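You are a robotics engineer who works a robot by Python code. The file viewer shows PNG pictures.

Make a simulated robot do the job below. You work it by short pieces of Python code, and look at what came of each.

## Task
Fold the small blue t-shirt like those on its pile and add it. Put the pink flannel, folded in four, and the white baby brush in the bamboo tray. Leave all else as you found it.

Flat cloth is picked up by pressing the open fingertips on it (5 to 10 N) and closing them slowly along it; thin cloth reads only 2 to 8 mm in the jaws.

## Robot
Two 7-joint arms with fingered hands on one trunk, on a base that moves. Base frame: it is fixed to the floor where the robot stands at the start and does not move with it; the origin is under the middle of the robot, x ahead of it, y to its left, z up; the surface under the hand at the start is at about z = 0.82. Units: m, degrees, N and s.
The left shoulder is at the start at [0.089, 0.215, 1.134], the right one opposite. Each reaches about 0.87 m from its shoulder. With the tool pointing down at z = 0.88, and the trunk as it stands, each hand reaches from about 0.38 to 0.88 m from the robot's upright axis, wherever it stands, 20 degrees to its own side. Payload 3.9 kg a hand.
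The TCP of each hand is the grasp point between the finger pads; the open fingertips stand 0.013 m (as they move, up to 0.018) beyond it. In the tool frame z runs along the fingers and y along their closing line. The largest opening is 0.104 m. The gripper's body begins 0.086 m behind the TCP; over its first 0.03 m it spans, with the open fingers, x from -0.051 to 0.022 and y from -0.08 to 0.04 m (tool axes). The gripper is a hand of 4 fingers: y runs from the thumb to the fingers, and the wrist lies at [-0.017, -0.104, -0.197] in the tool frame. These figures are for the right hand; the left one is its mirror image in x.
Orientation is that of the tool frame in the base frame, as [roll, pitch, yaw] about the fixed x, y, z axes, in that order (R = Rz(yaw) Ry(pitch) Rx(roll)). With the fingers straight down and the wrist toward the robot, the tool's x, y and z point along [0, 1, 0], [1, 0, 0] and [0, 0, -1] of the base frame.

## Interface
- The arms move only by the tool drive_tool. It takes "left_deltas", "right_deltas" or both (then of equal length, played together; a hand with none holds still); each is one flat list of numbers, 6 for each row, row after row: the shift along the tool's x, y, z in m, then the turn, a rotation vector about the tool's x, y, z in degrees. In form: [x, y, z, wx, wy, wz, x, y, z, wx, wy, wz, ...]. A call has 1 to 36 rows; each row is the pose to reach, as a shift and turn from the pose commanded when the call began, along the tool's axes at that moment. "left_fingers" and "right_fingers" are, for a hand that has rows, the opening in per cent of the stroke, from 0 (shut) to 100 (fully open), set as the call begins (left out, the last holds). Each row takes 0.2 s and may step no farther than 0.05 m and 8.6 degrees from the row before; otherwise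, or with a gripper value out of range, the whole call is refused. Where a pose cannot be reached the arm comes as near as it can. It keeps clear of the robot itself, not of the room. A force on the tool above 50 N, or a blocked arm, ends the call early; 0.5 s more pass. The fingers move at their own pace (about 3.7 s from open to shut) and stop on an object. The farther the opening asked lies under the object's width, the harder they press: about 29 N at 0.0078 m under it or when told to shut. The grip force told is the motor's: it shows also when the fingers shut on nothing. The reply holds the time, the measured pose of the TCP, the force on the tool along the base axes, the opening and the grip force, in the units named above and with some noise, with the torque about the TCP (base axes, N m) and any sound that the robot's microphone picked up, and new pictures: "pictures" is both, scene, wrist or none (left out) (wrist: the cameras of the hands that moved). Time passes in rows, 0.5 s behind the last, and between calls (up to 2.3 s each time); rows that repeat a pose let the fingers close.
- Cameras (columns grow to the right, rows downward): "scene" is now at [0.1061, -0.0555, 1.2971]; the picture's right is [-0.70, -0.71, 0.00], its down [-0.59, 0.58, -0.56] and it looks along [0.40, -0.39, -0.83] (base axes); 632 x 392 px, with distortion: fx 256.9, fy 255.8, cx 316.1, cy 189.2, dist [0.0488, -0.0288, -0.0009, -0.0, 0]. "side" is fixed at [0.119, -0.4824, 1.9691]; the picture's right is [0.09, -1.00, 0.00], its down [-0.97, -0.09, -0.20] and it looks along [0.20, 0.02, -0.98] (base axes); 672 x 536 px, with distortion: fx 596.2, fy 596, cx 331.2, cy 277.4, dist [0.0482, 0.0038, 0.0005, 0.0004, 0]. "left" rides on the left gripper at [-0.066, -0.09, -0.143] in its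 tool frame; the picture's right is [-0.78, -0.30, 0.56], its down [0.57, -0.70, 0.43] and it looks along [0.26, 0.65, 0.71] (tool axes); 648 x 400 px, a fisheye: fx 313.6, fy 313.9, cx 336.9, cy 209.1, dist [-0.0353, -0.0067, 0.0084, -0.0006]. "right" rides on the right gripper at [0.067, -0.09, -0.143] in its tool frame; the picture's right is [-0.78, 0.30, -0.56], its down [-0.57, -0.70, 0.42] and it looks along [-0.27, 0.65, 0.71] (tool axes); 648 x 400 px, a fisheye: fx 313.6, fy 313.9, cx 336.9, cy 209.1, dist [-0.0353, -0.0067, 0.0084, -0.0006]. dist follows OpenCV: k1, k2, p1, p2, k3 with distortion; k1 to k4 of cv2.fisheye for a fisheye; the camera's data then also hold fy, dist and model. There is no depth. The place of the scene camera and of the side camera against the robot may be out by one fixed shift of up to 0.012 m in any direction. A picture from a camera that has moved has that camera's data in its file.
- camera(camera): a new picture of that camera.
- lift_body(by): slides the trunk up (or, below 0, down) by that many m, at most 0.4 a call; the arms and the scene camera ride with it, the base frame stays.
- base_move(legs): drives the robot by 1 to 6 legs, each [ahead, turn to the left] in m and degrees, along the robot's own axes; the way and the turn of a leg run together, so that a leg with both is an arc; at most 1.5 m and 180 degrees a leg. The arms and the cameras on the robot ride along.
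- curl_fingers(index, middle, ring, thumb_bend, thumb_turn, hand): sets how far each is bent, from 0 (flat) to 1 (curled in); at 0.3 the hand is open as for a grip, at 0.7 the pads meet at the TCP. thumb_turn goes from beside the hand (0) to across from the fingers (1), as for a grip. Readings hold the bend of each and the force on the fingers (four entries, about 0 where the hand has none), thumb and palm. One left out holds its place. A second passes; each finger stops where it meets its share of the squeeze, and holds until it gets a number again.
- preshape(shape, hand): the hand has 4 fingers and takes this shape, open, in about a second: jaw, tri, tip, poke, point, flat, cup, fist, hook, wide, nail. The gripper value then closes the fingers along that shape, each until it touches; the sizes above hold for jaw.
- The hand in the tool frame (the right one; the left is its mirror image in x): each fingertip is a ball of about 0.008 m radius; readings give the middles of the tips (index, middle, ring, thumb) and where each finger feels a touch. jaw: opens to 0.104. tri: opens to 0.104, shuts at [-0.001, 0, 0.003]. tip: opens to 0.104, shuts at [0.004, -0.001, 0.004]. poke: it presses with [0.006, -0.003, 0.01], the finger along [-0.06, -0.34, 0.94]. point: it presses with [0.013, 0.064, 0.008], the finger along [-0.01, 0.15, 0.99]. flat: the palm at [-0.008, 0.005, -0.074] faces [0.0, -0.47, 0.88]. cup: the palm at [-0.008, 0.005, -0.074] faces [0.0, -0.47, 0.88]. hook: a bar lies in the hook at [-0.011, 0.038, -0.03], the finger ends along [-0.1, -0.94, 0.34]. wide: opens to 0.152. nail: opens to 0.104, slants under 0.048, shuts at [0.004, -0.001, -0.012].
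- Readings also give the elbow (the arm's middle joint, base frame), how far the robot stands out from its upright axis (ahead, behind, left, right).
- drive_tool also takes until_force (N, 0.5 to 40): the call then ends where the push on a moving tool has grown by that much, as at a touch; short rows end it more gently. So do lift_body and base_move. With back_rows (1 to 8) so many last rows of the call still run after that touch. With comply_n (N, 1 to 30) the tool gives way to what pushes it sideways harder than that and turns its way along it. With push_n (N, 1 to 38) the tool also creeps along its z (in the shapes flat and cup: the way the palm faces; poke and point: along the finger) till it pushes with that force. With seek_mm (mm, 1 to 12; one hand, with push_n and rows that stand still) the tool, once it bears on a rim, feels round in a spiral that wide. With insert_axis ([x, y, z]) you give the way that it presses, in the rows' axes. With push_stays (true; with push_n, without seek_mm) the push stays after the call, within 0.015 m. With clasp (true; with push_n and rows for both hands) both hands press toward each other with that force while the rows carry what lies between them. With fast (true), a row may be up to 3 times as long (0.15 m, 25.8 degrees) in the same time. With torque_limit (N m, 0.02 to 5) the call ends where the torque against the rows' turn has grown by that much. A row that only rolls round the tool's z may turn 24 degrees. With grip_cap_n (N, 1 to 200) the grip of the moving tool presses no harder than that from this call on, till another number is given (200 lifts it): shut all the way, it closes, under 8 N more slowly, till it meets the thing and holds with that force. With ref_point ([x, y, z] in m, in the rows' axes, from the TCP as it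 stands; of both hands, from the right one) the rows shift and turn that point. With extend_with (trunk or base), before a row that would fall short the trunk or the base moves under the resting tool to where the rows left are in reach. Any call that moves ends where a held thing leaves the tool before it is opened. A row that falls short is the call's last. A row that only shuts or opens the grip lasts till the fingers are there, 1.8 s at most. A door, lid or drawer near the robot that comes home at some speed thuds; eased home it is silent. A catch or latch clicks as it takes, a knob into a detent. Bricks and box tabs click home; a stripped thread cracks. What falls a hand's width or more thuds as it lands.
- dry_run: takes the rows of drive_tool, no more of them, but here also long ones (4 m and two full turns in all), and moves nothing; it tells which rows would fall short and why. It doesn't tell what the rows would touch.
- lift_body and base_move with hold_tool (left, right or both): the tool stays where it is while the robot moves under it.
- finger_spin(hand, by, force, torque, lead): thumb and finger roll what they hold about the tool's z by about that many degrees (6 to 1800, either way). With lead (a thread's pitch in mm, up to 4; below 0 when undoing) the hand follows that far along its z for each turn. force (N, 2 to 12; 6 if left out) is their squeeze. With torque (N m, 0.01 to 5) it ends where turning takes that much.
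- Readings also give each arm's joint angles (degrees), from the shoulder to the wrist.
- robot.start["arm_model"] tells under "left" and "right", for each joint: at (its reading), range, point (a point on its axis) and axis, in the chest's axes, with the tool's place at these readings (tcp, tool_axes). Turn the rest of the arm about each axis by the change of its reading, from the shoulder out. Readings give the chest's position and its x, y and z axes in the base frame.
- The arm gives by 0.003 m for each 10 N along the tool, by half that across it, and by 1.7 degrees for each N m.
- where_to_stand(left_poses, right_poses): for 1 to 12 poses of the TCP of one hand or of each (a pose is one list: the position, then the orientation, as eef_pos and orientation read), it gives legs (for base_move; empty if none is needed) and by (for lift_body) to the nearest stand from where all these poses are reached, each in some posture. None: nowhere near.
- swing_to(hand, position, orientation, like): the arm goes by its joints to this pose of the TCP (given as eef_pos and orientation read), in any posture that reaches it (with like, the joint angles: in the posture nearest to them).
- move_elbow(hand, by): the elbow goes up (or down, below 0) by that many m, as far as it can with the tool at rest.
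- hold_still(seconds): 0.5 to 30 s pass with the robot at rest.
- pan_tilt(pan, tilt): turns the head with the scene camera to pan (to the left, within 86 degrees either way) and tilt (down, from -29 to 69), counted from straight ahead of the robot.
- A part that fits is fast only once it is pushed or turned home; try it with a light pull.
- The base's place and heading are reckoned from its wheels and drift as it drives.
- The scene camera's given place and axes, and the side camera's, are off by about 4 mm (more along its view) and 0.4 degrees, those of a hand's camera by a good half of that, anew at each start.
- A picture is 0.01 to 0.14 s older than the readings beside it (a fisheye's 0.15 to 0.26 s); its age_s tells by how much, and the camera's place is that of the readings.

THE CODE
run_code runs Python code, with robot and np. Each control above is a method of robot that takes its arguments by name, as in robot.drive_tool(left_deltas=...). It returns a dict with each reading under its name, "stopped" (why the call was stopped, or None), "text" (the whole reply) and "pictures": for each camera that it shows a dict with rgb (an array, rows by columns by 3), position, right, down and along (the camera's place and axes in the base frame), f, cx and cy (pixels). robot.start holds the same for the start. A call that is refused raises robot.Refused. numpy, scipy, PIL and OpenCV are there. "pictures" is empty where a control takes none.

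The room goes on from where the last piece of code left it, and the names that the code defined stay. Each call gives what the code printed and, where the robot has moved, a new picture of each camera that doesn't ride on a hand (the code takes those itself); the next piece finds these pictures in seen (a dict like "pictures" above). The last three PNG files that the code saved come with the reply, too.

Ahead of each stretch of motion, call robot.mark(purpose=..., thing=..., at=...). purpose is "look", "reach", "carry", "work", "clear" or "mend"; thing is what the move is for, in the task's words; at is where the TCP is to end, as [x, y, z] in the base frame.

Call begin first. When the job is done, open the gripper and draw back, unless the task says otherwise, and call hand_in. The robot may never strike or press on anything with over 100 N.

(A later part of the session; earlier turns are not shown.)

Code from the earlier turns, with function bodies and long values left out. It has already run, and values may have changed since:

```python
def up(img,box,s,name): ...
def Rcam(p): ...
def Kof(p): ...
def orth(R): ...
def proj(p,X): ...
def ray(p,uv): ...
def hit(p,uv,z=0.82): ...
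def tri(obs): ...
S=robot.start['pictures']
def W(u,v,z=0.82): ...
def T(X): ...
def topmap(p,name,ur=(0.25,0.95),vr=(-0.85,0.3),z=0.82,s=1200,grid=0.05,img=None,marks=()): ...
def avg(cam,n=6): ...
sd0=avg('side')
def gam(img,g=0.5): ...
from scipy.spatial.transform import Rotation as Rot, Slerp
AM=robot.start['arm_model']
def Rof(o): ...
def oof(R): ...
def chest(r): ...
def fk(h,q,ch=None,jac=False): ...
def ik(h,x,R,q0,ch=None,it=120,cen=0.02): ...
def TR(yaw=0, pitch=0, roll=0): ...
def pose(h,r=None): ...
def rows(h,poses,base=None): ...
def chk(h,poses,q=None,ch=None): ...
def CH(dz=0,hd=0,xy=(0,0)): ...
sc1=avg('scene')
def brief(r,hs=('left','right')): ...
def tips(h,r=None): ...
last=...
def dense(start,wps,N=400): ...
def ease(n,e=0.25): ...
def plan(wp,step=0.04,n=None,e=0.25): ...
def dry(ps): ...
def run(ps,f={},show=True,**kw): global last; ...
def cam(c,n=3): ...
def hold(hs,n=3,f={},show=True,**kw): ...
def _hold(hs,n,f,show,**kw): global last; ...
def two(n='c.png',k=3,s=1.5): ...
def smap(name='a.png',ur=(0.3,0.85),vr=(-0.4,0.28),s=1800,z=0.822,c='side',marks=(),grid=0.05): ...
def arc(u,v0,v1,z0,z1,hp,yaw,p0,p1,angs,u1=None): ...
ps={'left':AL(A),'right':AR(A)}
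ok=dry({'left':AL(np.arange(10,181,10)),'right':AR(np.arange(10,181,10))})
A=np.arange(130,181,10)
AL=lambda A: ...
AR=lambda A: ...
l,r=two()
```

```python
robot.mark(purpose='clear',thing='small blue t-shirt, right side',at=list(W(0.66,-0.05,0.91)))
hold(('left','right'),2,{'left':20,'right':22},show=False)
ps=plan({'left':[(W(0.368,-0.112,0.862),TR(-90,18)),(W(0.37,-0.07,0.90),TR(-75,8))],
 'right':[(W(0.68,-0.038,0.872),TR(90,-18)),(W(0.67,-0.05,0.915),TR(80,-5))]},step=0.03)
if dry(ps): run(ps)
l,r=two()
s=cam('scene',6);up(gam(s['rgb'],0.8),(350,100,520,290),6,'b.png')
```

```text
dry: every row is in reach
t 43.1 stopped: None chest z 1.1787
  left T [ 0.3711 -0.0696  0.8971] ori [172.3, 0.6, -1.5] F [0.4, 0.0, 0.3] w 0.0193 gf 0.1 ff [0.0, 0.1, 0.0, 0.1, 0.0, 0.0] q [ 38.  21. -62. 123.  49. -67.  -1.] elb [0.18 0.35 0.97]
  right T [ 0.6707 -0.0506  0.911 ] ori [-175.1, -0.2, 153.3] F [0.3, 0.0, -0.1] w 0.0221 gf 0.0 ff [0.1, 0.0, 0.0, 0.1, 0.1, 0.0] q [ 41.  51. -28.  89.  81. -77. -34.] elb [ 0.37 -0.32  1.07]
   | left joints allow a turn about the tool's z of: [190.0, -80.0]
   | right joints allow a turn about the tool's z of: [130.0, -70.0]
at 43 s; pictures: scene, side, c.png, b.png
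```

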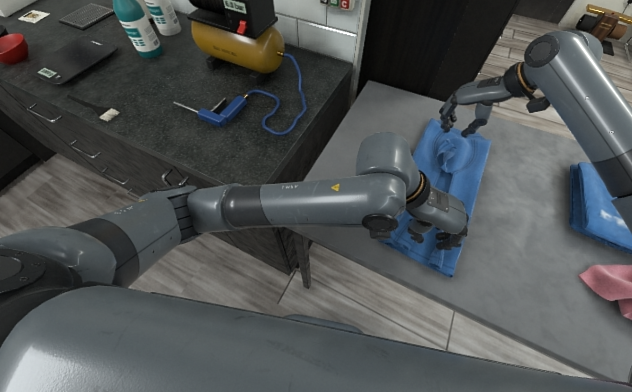

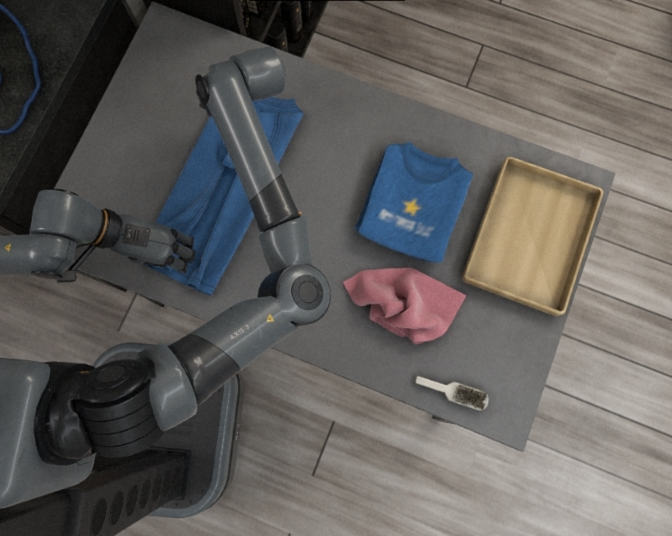

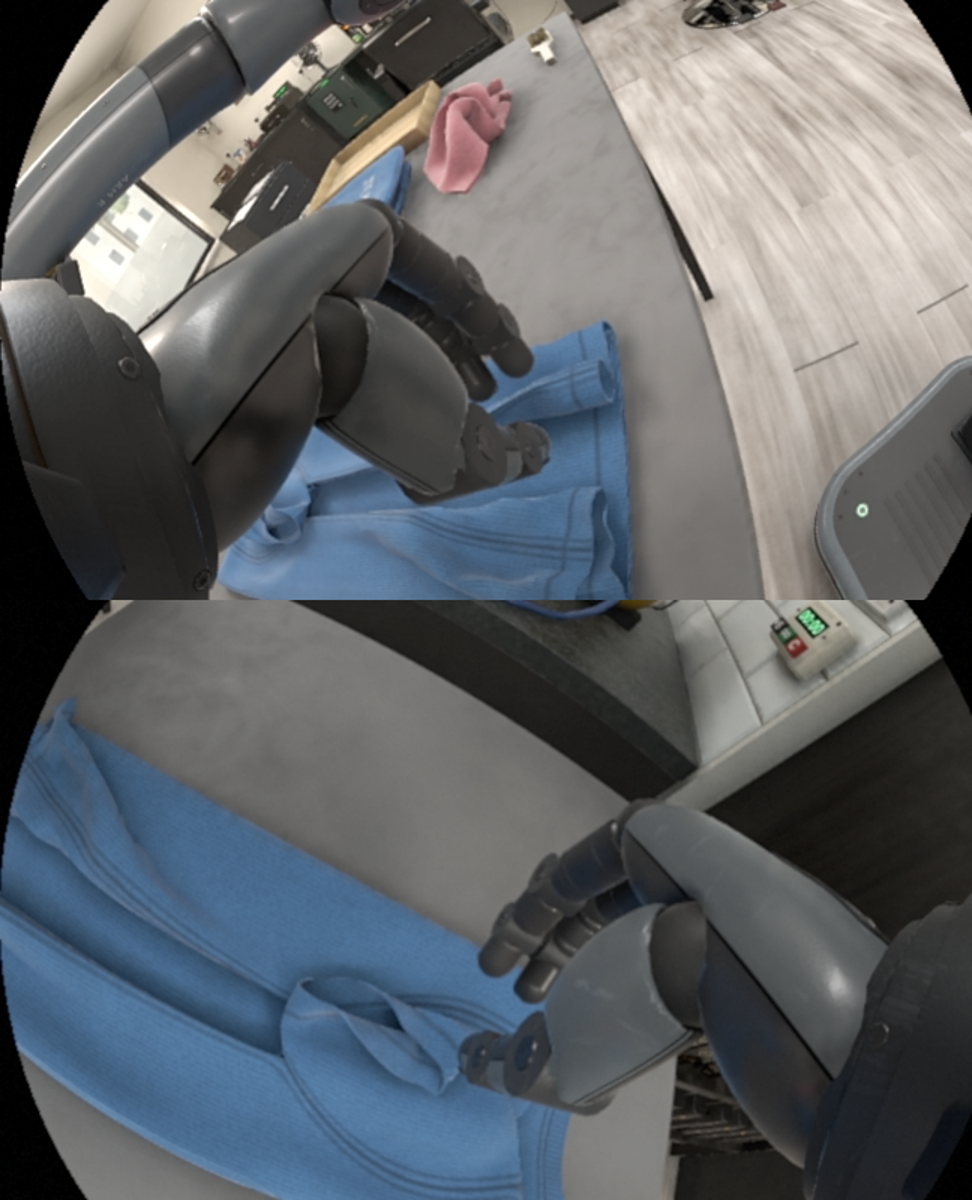

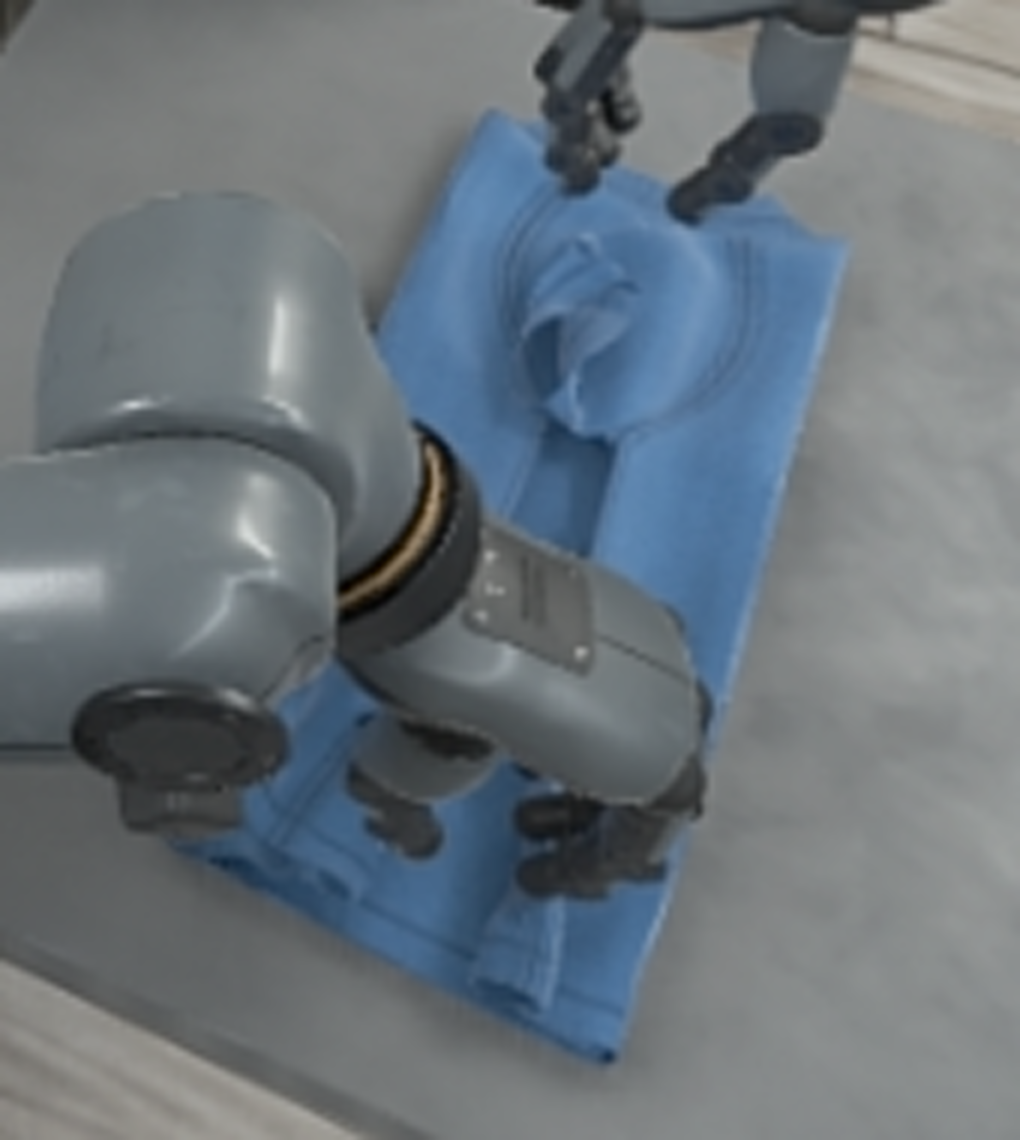

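```python
from scipy.optimize import least_squares
def ik2(h,x,R,q0,ch,w=0.002):
    rg=np.array(AM[h]['range']);lo=rg[:,0]+3;hi=rg[:,1]-3;lo[3]=15
    q0=np.clip(np.array(q0,float),lo+0.1,hi-0.1)
    def f(q):
        xx,RR,P=fk(h,q,ch);return np.r_[x-xx,0.3*Rot.from_matrix(R@RR.T).as_rotvec(),w*np.radians(q-q0),0.3*max(0,0.96-P[3][2])]
    s=least_squares(f,q0,bounds=(lo,hi),x_scale=50,max_nfev=60);xx,RR,P=fk(h,s.x,ch)
    return s.x,np.linalg.norm(x-xx),np.degrees(Rot.from_matrix(R@RR.T).magnitude()),P
def CHT(u,v,hd,dz): p=W(u,v,0);return CH(dz,hd-16.7,p[:2])
QS=[25,40,-30,100,30,-75,20]
tests={'Lsh':('left',W(0.755,-0.003,0.838),TR(-25)),'Lpk':('left',W(0.585,0,0.99),TR(-25)),'Lend':('left',W(0.42,0,0.855),TR(-25)),
'Rsh':('right',W(0.755,-0.125,0.838),TR(25)),'Rend':('right',W(0.42,-0.125,0.855),TR(25)),
'Rsp0':('right',W(0.48,-0.065,0.845),TR(100)),'Rsp1':('right',W(0.55,-0.15,0.845),TR(-80)),
'Lsp0':('left',W(0.48,-0.065,0.845),TR(-100)),'Lsp1':('left',W(0.55,-0.15,0.845),TR(80)),
'Lpick':('left',W(0.46,-0.09,0.84),TR(-25)),'Rpick':('right',W(0.46,-0.21,0.84),TR(25)),
'Lhang':('left',W(0.77,-0.372,1.08),TR(-25,15)),'Rhang':('right',W(0.77,-0.495,1.08),TR(25,15)),'Llay':('left',W(0.59,-0.372,0.88),TR(-25)),
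'tray':('right',W(0.78,-0.67,0.85),TR(0)),'brush':('right',W(0.355,-0.61,0.835),TR(0)),'fl':('left',W(0.47,-0.385,0.835),TR(-90))}
for st in((0.06,-0.22,0,0.07),(0.07,-0.22,-10,0.07),(0.07,-0.17,-15,0.07),(0.04,-0.25,0,0.07)):
    ch=CHT(*st);print(st)
    for k,(h,x,R) in tests.items():
        q,e,a,P=ik2(h,x,R,QS,ch)
        print('   ',k,q.round(0),'BAD %.3f %.0f'%(e,a) if e>0.003 or a>1 else '')
```

```text
(0.06, -0.22, 0, 0.07)
    Lsh [ 36.  35. -27.  81.  45. -62.   2.] 
    Lpk [ 17.  46.  -8. 130.  50. -90.  17.] 
    Lend [-18. -20.  -2. 141.   3. -96. -38.] BAD 0.025 2
    Rsh [ 56.   2. -45.  56.  25. -59.  28.] 
    Rend [ 35.  25. -78. 127.   4. -91.  69.] 
    Rsp0 [ 39.  12. -52. 102.  58. -77. -27.] 
    Rsp1 [  27.  -20.  -39.   68.  -30. -112.  119.] BAD 0.048 9
    Lsp0 [ 10.  43. -17. 123.  80. -91. -54.] 
    Lsp1 [  12.  -20.  -26.   88.  -52. -112.   96.] BAD 0.016 3
    Lpick [ -7.  43. -35. 141.  13. -72.  29.] BAD 0.004 0
    Rpick [ 23.  38. -66. 132.   6. -81.  57.] 
    Lhang [ 71.   4. -39.  68.  24. -69.  35.] 
    Rhang [ 43.  45.  -9.  93.  57. -73.  -0.] 
    Llay [ 40.   3. -54.  93.  10. -82.  44.] 
    tray [ 40.  44. -19.  59.  48. -57.   2.] 
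    brush [-63.  58.  15. 141.  32. -37.  29.] BAD 0.022 1
    fl [ 37.  14. -57. 105.  49. -71. -14.] 
(0.07, -0.22, -10, 0.07)
    Lsh [ 20.  45. -16.  94.  46. -63.   6.] 
    Lpk [  2.  41.  10. 138.  48. -96.  13.] 
    Lend [-63.  97.   3. 141. -14. -26.  89.] BAD 0.039 2
    Rsh [ 66. -12. -50.  37.  31. -51.  25.] 
    Rend [ 39.  16. -82. 122.   6. -89.  66.] 
    Rsp0 [ 42.   1. -57.  94.  58. -78. -32.] 
    Rsp1 [  81.   -6.  -87.   71.   68. -112.  163.] 
    Lsp0 [ -8.  44.  -2. 132.  79. -91. -55.] 
    Lsp1 [   5.  -20.  -19.   98.  -58. -112.   92.] BAD 0.013 3
    Lpick [-30. -20. -17. 141. -10. -82. -26.] BAD 0.017 1
    Rpick [ 31.  30. -72. 127.   9. -80.  55.] 
    Lhang [ 61.  16. -35.  84.  21. -77.  38.] 
    Rhang [ 54.  35. -18.  85.  55. -71.  -2.] 
    Llay [ 36.  16. -52. 105.  11. -86.  51.] 
    tray [ 53.  32. -27.  47.  48. -54.  -1.] 
    brush [-63.  84.  12. 141.  18. -29.  56.] 
    fl [ 32.  26. -55. 116.  47. -70.  -7.] 
(0.07, -0.17, -15, 0.07)
    Lsh [ 16.  46. -15.  99.  41. -64.  13.] 
    Lpk [  2.  38.   9. 141.  43. -99.  18.] BAD 0.005 1
    Lend [-63. 111.  -1. 141. -30. -33. 117.] BAD 0.044 3
    Rsh [ 66. -12. -49.  38.  34. -51.  19.] 
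    Rend [ 37.  21. -80. 127.   7. -86.  60.] 
    Rsp0 [ 41.   3. -56.  96.  61. -80. -36.] 
    Rsp1 [  38.  -20.  -55.   62.  -10. -112.  124.] BAD 0.047 7
    Lsp0 [-10.  45.  -4. 135.  76. -87. -49.] 
    Lsp1 [   4.  -20.  -20.   97.  -57. -112.   97.] BAD 0.023 5
    Lpick [-36. -20. -25. 141. -18. -77. -19.] BAD 0.015 1
    Rpick [ 28.  33. -69. 129.  12. -76.  47.] 
    Lhang [ 62.  16. -35.  82.  19. -78.  41.] 
    Rhang [ 59.  31. -18.  74.  59. -70. -11.] 
    Llay [ 37.  13. -51. 101.   8. -87.  54.] 
    tray [ 71.  29. -62.  21.  87. -42. -15.] BAD 0.010 1
    brush [-30.  35.  10. 138.  41. -68.  -3.] 
    fl [ 33.  23. -55. 112.  44. -69.  -2.] 
(0.04, -0.25, 0, 0.07)
    Lsh [ 39.  35. -26.  73.  49. -61.  -4.] 
    Lpk [ 18.  47.  -5. 125.  53. -88.  12.] 
    Lend [-22.  32.  -3. 141.  35. -76.  -3.] BAD 0.024 2
    Rsh [ 66.  -5. -47.  37.  31. -51.  27.] 
    Rend [ 37.  19. -76. 120.   6. -90.  68.] 
    Rsp0 [ 42.   6. -51.  93.  57. -76. -29.] 
    Rsp1 [  80.   -0.  -85.   68.   70. -112.  164.] 
    Lsp0 [ 11.  42. -13. 118.  81. -94. -59.] 
    Lsp1 [  16.  -20.  -20.   86.  -52. -112.   92.] BAD 0.007 1
    Lpick [ -8.  45. -28. 140.  20. -70.  24.] 
    Rpick [ 29.  32. -67. 126.   8. -82.  58.] 
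    Lhang [ 71.   7. -38.  67.  26. -68.  32.] 
    Rhang [ 47.  42. -13.  89.  54. -72.   1.] 
    Llay [ 40.   7. -51.  94.  12. -81.  41.] 
    tray [ 44.  41. -22.  56.  46. -56.   5.] 
    brush [-63.  72.   9. 141.  14. -34.  55.] BAD 0.019 0
    fl [ 36.  17. -54. 106.  52. -73. -18.]
at 43 s; pictures: none, as the robot has not moved
```

```python
tests={'Lsh':('left',W(0.755,-0.003,0.838),TR(-25)),'Lpk':('left',W(0.585,0,0.99),TR(-25)),'Lend':('left',W(0.42,0,0.855),TR(-25,10)),
'Rsh':('right',W(0.755,-0.125,0.838),TR(25)),'Rpk':('right',W(0.585,-0.125,0.99),TR(25)),'Rend':('right',W(0.42,-0.125,0.855),TR(25,10)),
'R180':('right',W(0.555,-0.06,0.84),TR(180)),'R180up':('right',W(0.45,-0.06,1.0),TR(170)),'R120up':('right',W(0.52,-0.13,1.1),TR(120)),'R60up':('right',W(0.65,-0.28,1.13),TR(60)),
'Rhang':('right',W(0.77,-0.433,1.08),TR(0,10)),'Rlay':('right',W(0.59,-0.433,0.88),TR(0))}
for st in((0.0,0,0,0.07),(0.03,0,0,0.07),(0.04,0,5,0.07),(0.04,0,0,0.10)):
    ch=CHT(*st);print(st)
    for k,(h,x,R) in tests.items():
        q,e,a,P=ik2(h,x,R,QS if k[1]!='1' else [50,40,-35,80,90,-100,-100],ch)
        print('   ',k,q.round(0),'BAD %.3f %.0f'%(e,a) if e>0.003 or a>1 else '')
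```

```text
(0.0, 0, 0, 0.07)
    Lsh [ 60.   8. -41.  45.  36. -53.  14.] 
    Lpk [ 44.  22. -36. 109.  30. -91.  33.] 
    Lend [ 18.  41. -64. 133.  -5. -72.  57.] 
    Rsh [ 51.  21. -34.  58.  42. -57.   4.] 
    Rpk [ 34.  37. -24. 117.  41. -89.  24.] 
    Rend [-11.  44. -34. 141.   7. -60.  29.] BAD 0.004 0
    R180 [  69.   18.  -61.   54.   95. -112. -130.] 
    R180up [  68.   42.  -49.  100.  119. -112.  -90.] 
    R120up [  62.   49.  -25.   95.  115. -108.  -56.] 
    R60up [  59.   45.   -5.   78.   76. -104.  -32.] 
    Rhang [ 57.  49. -15.  62.  49. -68.   5.] 
    Rlay [ 10.  49.  -1. 101.  43. -69.  13.] 
(0.03, 0, 0, 0.07)
    Lsh [ 53.  11. -40.  60.  31. -58.  19.] 
    Lpk [ 41.  23. -37. 115.  29. -94.  36.] 
    Lend [ 16.  43. -67. 137.  -9. -74.  59.] 
    Rsh [ 45.  25. -34.  70.  39. -60.   8.] 
    Rpk [ 31.  38. -23. 124.  40. -91.  26.] 
    Rend [-16.  40. -35. 141.   1. -59.  27.] BAD 0.024 0
    R180 [  63.   24.  -59.   69.   96. -112. -122.] 
    R180up [  63.   43.  -45.  107.  119. -112.  -85.] 
    R120up [  58.   53.  -24.  103.  118. -106.  -52.] 
    R60up [  53.   46.   -2.   87.   79. -106.  -27.] 
    Rhang [ 50.  52. -11.  73.  48. -72.   8.] 
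    Rlay [  4.  48.   3. 107.  43. -71.  12.] 
(0.04, 0, 5, 0.07)
    Lsh [ 56.   5. -43.  54.  32. -57.  18.] 
    Lpk [ 44.  18. -40. 113.  28. -94.  35.] 
    Lend [ 21.  40. -72. 135.  -8. -74.  59.] 
    Rsh [ 37.  32. -30.  80.  38. -62.  12.] 
    Rpk [ 23.  42. -17. 130.  41. -92.  28.] 
    Rend [  85.   87. -144.  141.  -34.  -44.  123.] BAD 0.019 2
    R180 [  57.   32.  -54.   80.   96. -112. -117.] 
    R180up [  56.   48.  -39.  115.  120. -112.  -81.] 
    R120up [  51.   62.  -18.  110.  122. -103.  -51.] 
    R60up [  45.   51.    6.   94.   81. -108.  -25.] 
    Rhang [ 39.  57.  -3.  81.  49. -74.  10.] 
    Rlay [ -5.  44.  14. 112.  42. -73.  10.] 
(0.04, 0, 0, 0.1)
    Lsh [ 50.  11. -42.  59.  29. -55.  20.] 
    Lpk [ 37.  23. -39. 116.  25. -92.  36.] 
    Lend [  4.  36. -63. 133. -16. -69.  51.] 
    Rsh [ 42.  24. -35.  70.  37. -57.   9.] 
    Rpk [ 26.  38. -25. 125.  37. -87.  26.] 
    Rend [  46.   84. -103.  141.  -22.  -47.   98.] 
    R180 [  58.   21.  -56.   69.   90. -112. -123.] 
    R180up [  58.   41.  -44.  110.  115. -112.  -85.] 
    R120up [  54.   53.  -24.  107.  116. -103.  -53.] 
    R60up [  48.   47.   -1.   92.   79. -104.  -27.] 
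    Rhang [ 44.  51. -10.  77.  48. -70.   9.] 
    Rlay [  0.  47.   2. 107.  41. -67.  12.]
at 43 s; pictures: none, as the robot has not moved
```

```python
s=cam('scene',6);up(gam(s['rgb'],0.6),(200,140,330,240),8,'a.png')
X,e=tri([(sc1,(247.5,181)),(S['scene'],(48,349))]);print(T(X),e)
for z in(0.86,0.88,0.9,0.92):
    print(z,T(hit(sc1,[(247.5,181),(355,41)],z)).round(3).tolist(),T(hit(S['scene'],[(56,112)],z)).round(3).tolist(),T(hit(S['side'],[(0,155),(60,85)],z)).round(3).tolist())
print(tri([(sc1,(355,41)),(S['scene'],(56,112))]))
up(gam(sd0['rgb'],0.5),(0,0,160,270),4,'b.png')
up(gam(r['rgb'],0.5),(150,0,648,200),2.5,'c.png')
```

```text
[0.2995 0.2849 0.8916] [0.0004, 0.0004]
0.86 [[0.314, 0.304, 0.86], [0.893, 0.305, 0.86]] [[0.894, 0.307, 0.86]] [[0.45, 0.349, 0.86], [0.627, 0.311, 0.86]]
0.88 [[0.305, 0.292, 0.88], [0.857, 0.293, 0.88]] [[0.858, 0.292, 0.88]] [[0.446, 0.335, 0.88], [0.621, 0.298, 0.88]]
0.9 [[0.296, 0.28, 0.9], [0.821, 0.281, 0.9]] [[0.823, 0.277, 0.9]] [[0.443, 0.321, 0.9], [0.614, 0.284, 0.9]]
0.92 [[0.287, 0.268, 0.92], [0.785, 0.269, 0.92]] [[0.787, 0.262, 0.92]] [[0.439, 0.307, 0.92], [0.607, 0.271, 0.92]]
(array([0.9223, 0.0349, 0.8712]), [0.0003, 0.0003])
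at 43 s; pictures: a.png, b.png, c.png
```

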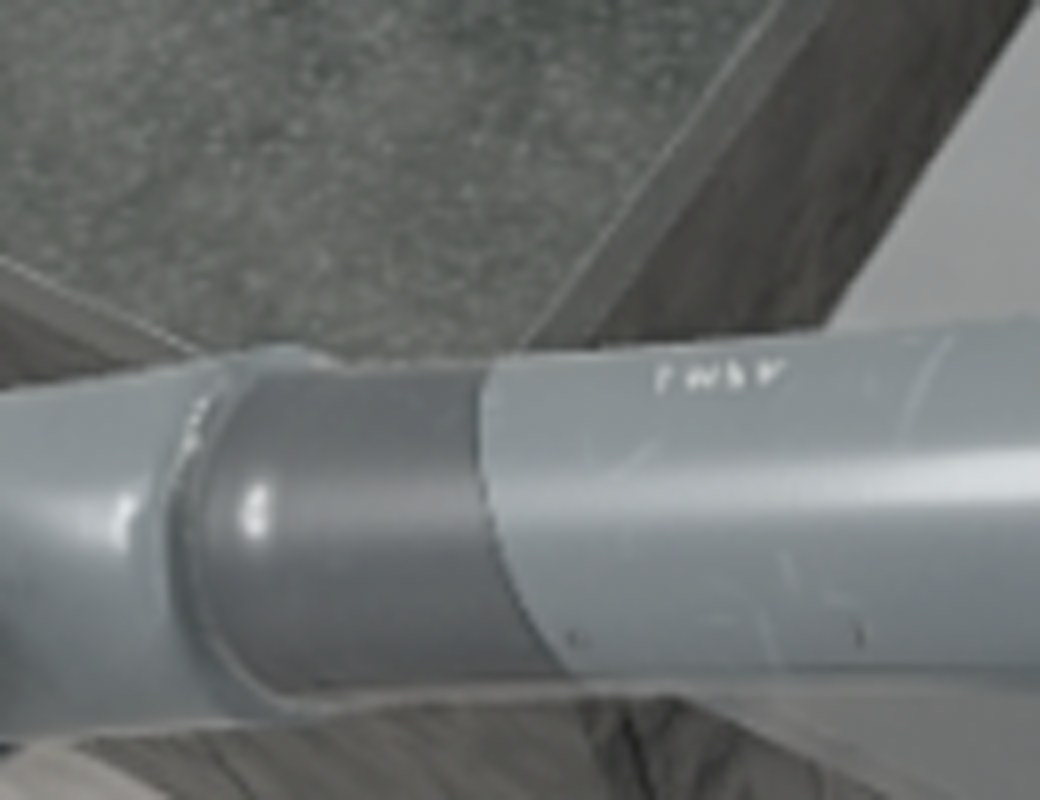

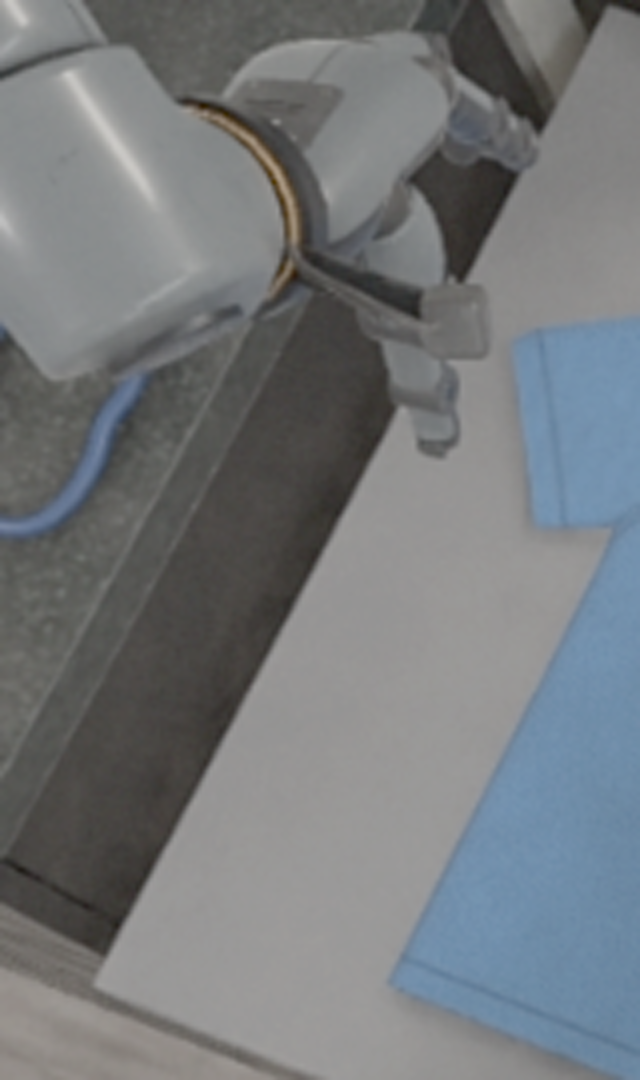

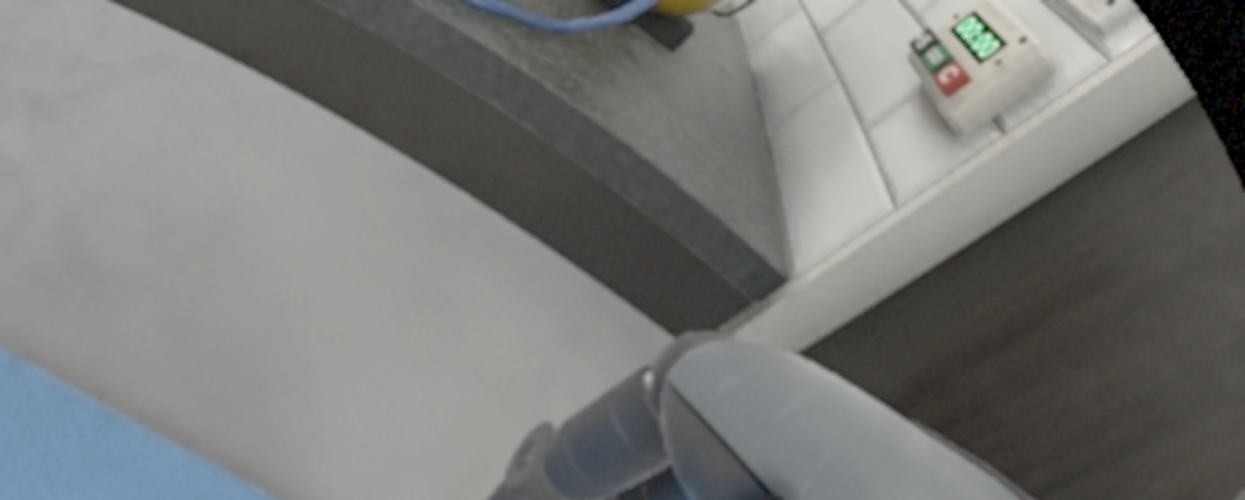

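```python
robot.mark(purpose='reach',thing='small blue t-shirt, its shoulders',at=list(W(0.755,-0.125,0.838)))
last=robot.move_elbow(hand='left',by=0.07);brief(last,('left',))
last=robot.base_move(legs=[[0,-16.7]]);cmd={};brief(last);print(last['robot x, y, heading'])
smap('a.png',ur=(0.3,0.85),vr=(-0.35,0.15),s=2200);smap('b.png',ur=(0.3,0.85),vr=(-0.35,0.15),s=2200,c='scene');l,r=two()
```

```text
t 44.1 stopped: None chest z 1.1787
  left T [ 0.3706 -0.0699  0.8967] ori [172.4, 0.5, -1.6] F [-0.1, 0.1, 0.4] w 0.0193 gf 0.2 ff [0.1, 0.1, 0.0, 0.0, 0.1, 0.0] q [ 52.  29. -72. 124.  54. -55.   8.] elb [0.22 0.38 1.03]
t 45.9 stopped: None chest z 1.1785
  left T [ 0.3359 -0.1732  0.8971] ori [172.4, 0.5, -18.2] F [0.3, -0.1, 0.6] w 0.0193 gf 0.1 ff [0.0, 0.0, 0.0, 0.1, 0.1, 0.0] q [ 52.  29. -72. 124.  54. -55.   8.] elb [0.32 0.3  1.03]
  right T [ 0.6278 -0.2402  0.9113] ori [-175.1, -0.2, 136.8] F [-0.2, -0.2, 0.3] w 0.0221 gf 0.0 ff [0.0, 0.0, 0.0, 0.0, 0.1, 0.0] q [ 41.  51. -28.  89.  81. -77. -34.] elb [ 0.27 -0.41  1.07]
[-0.0043, -0.0015, -16.8]
at 46 s; pictures: scene, side, a.png, b.png, c.png
```

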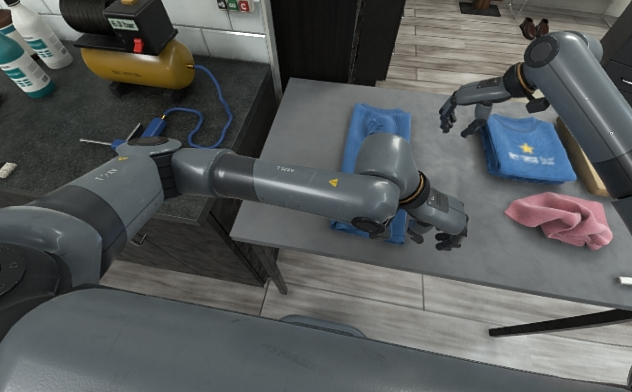

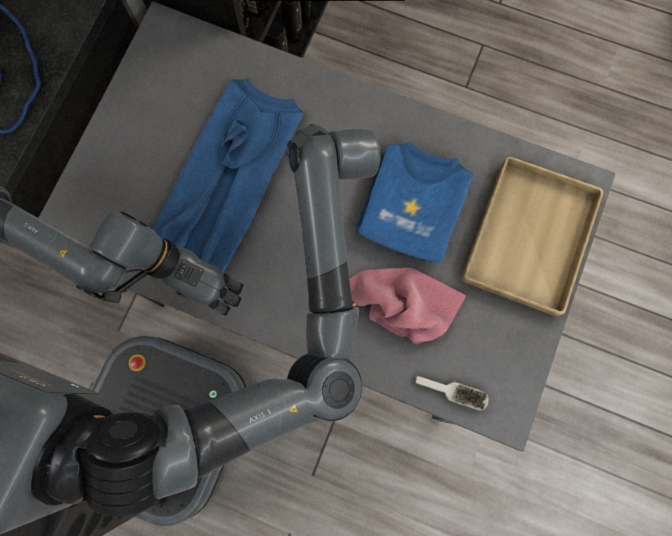

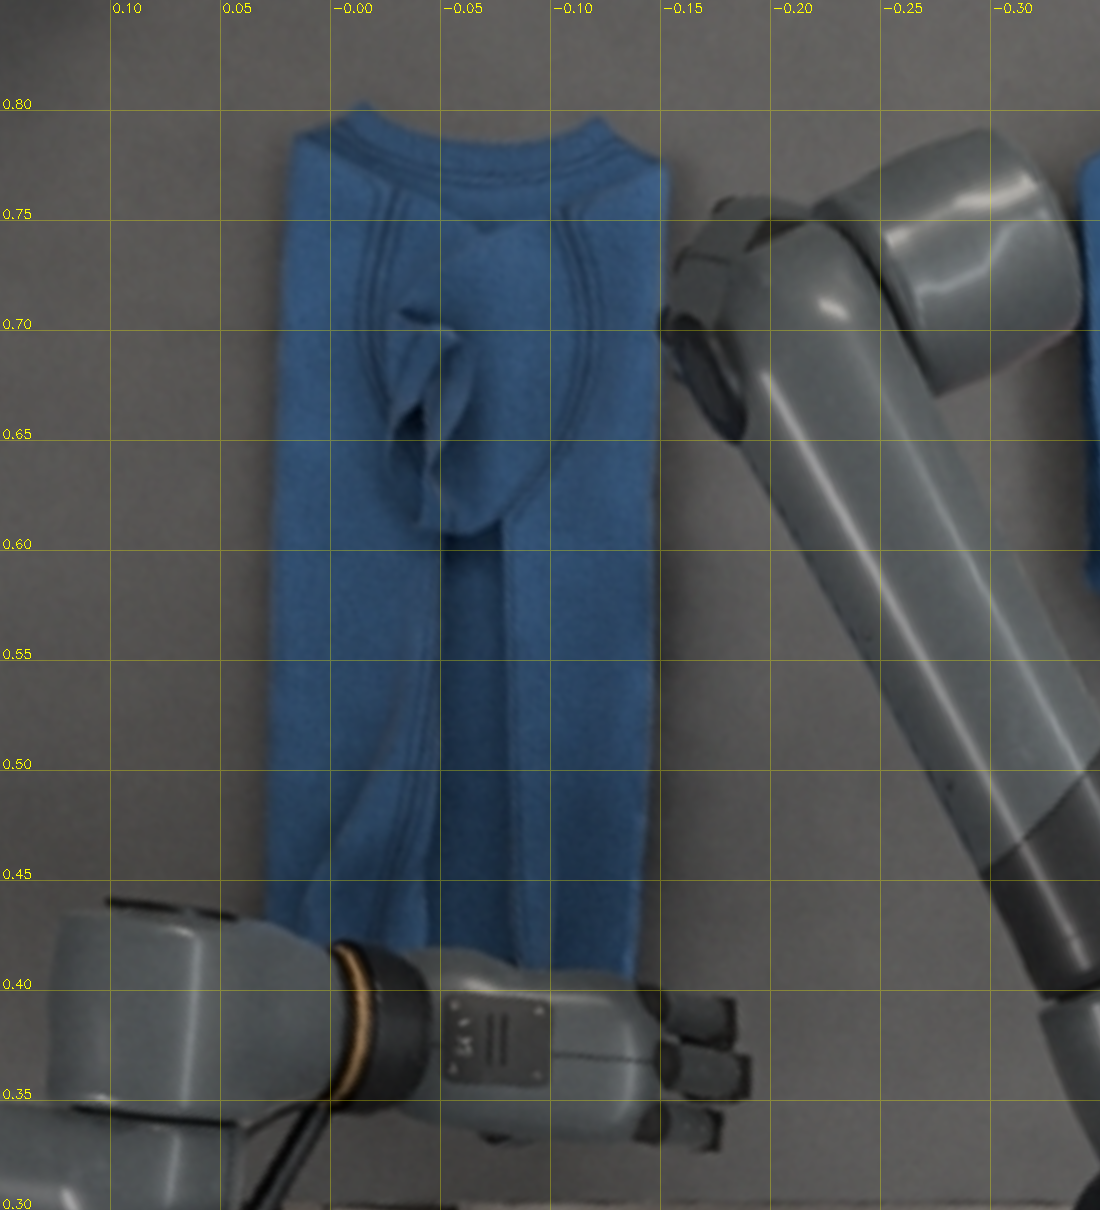

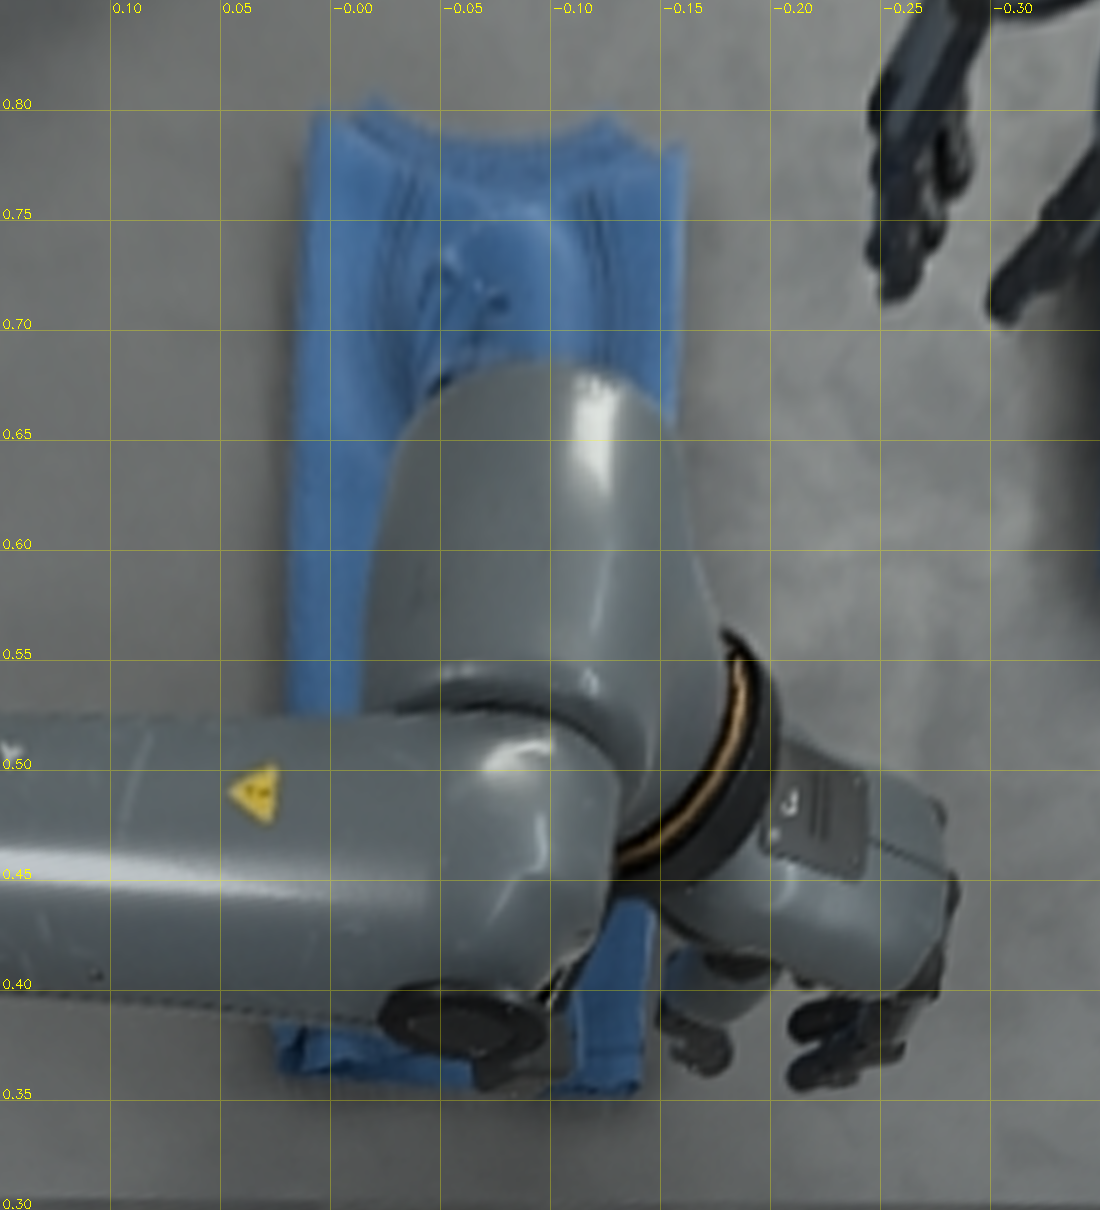

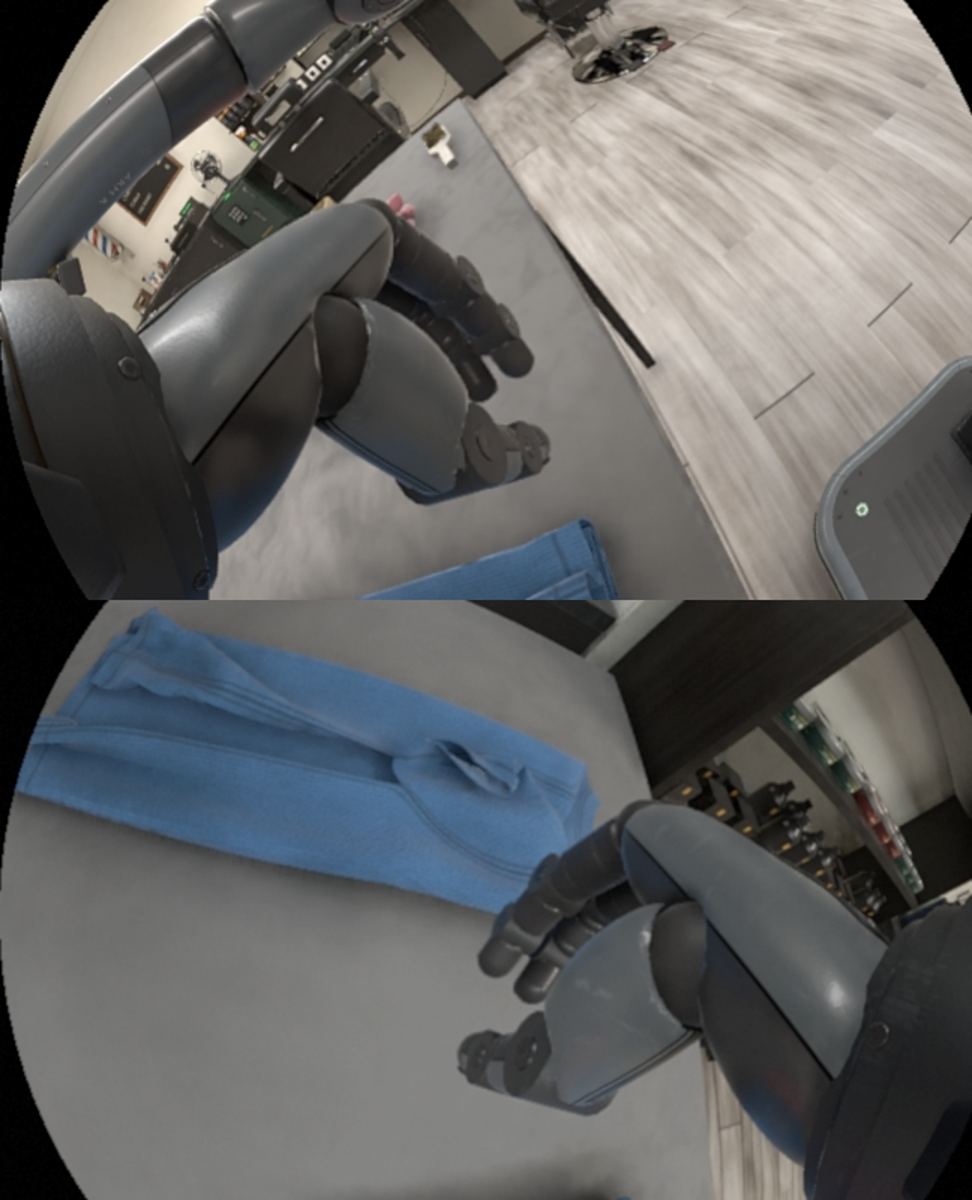

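```python
RL=TR(-22,0,-6);RRr=TR(18,0,6)
ps=plan({'left':[(W(0.45,-0.05,0.93),TR(-65,4,-3)),(W(0.66,-0.005,0.925),TR(-32,0,-6)),(W(0.752,-0.012,0.885),RL)],
 'right':[(W(0.70,-0.19,0.915),TR(40,0,3)),(W(0.745,-0.135,0.885),RRr)]},step=0.045)
if dry(ps):
    robot.mark(purpose='reach',thing='small blue t-shirt, its shoulders',at=list(W(0.75,-0.13,0.838)))
    run(ps,{'left':44,'right':44})
    l,r=two()
    topmap(l,'a.png',ur=(0.64,0.86),vr=(-0.2,0.06),z=0.826,s=3500,grid=0.02,marks=tips('left'));topmap(r,'b.png',ur=(0.64,0.86),vr=(-0.2,0.06),z=0.826,s=3500,grid=0.02,marks=tips('right'))
    print(tips('left'),tips('right'))
```

```text
dry: every row is in reach
t 49.2 stopped: None chest z 1.1784
  left T [ 0.7521 -0.0123  0.8853] ori [179.9, 6.1, 51.2] F [0.0, 0.4, 0.4] w 0.0449 gf 0.0 ff [0.1, 0.0, 0.0, 0.0, 0.1, 0.1] q [ 67.  19. -58.  55.  55. -51.  28.] elb [0.36 0.23 1.09]
  right T [ 0.7451 -0.1347  0.8853] ori [180.0, -5.8, 91.2] F [-0.1, 0.3, -0.2] w 0.043 gf 0.1 ff [0.0, 0.0, 0.1, 0.0, 0.0, 0.0] q [ 52.  31. -38.  69.  48. -60.  18.] elb [ 0.32 -0.31  1.05]
   | left joints allow a turn about the tool's z of: [30.0, -50.0]
   | right joints allow a turn about the tool's z of: [50.0, -40.0]
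[[ 0.7761 -0.0324  0.8821]
 [ 0.7843 -0.0153  0.8804]
 [ 0.7922  0.0056  0.8809]
 [ 0.7224 -0.0007  0.8816]] [[ 0.7709 -0.1156  0.8822]
 [ 0.7777 -0.1347  0.8801]
 [ 0.7832 -0.1558  0.8811]
 [ 0.7151 -0.1429  0.8825]]
at 49 s; pictures: scene, side, c.png, a.png, b.png
```

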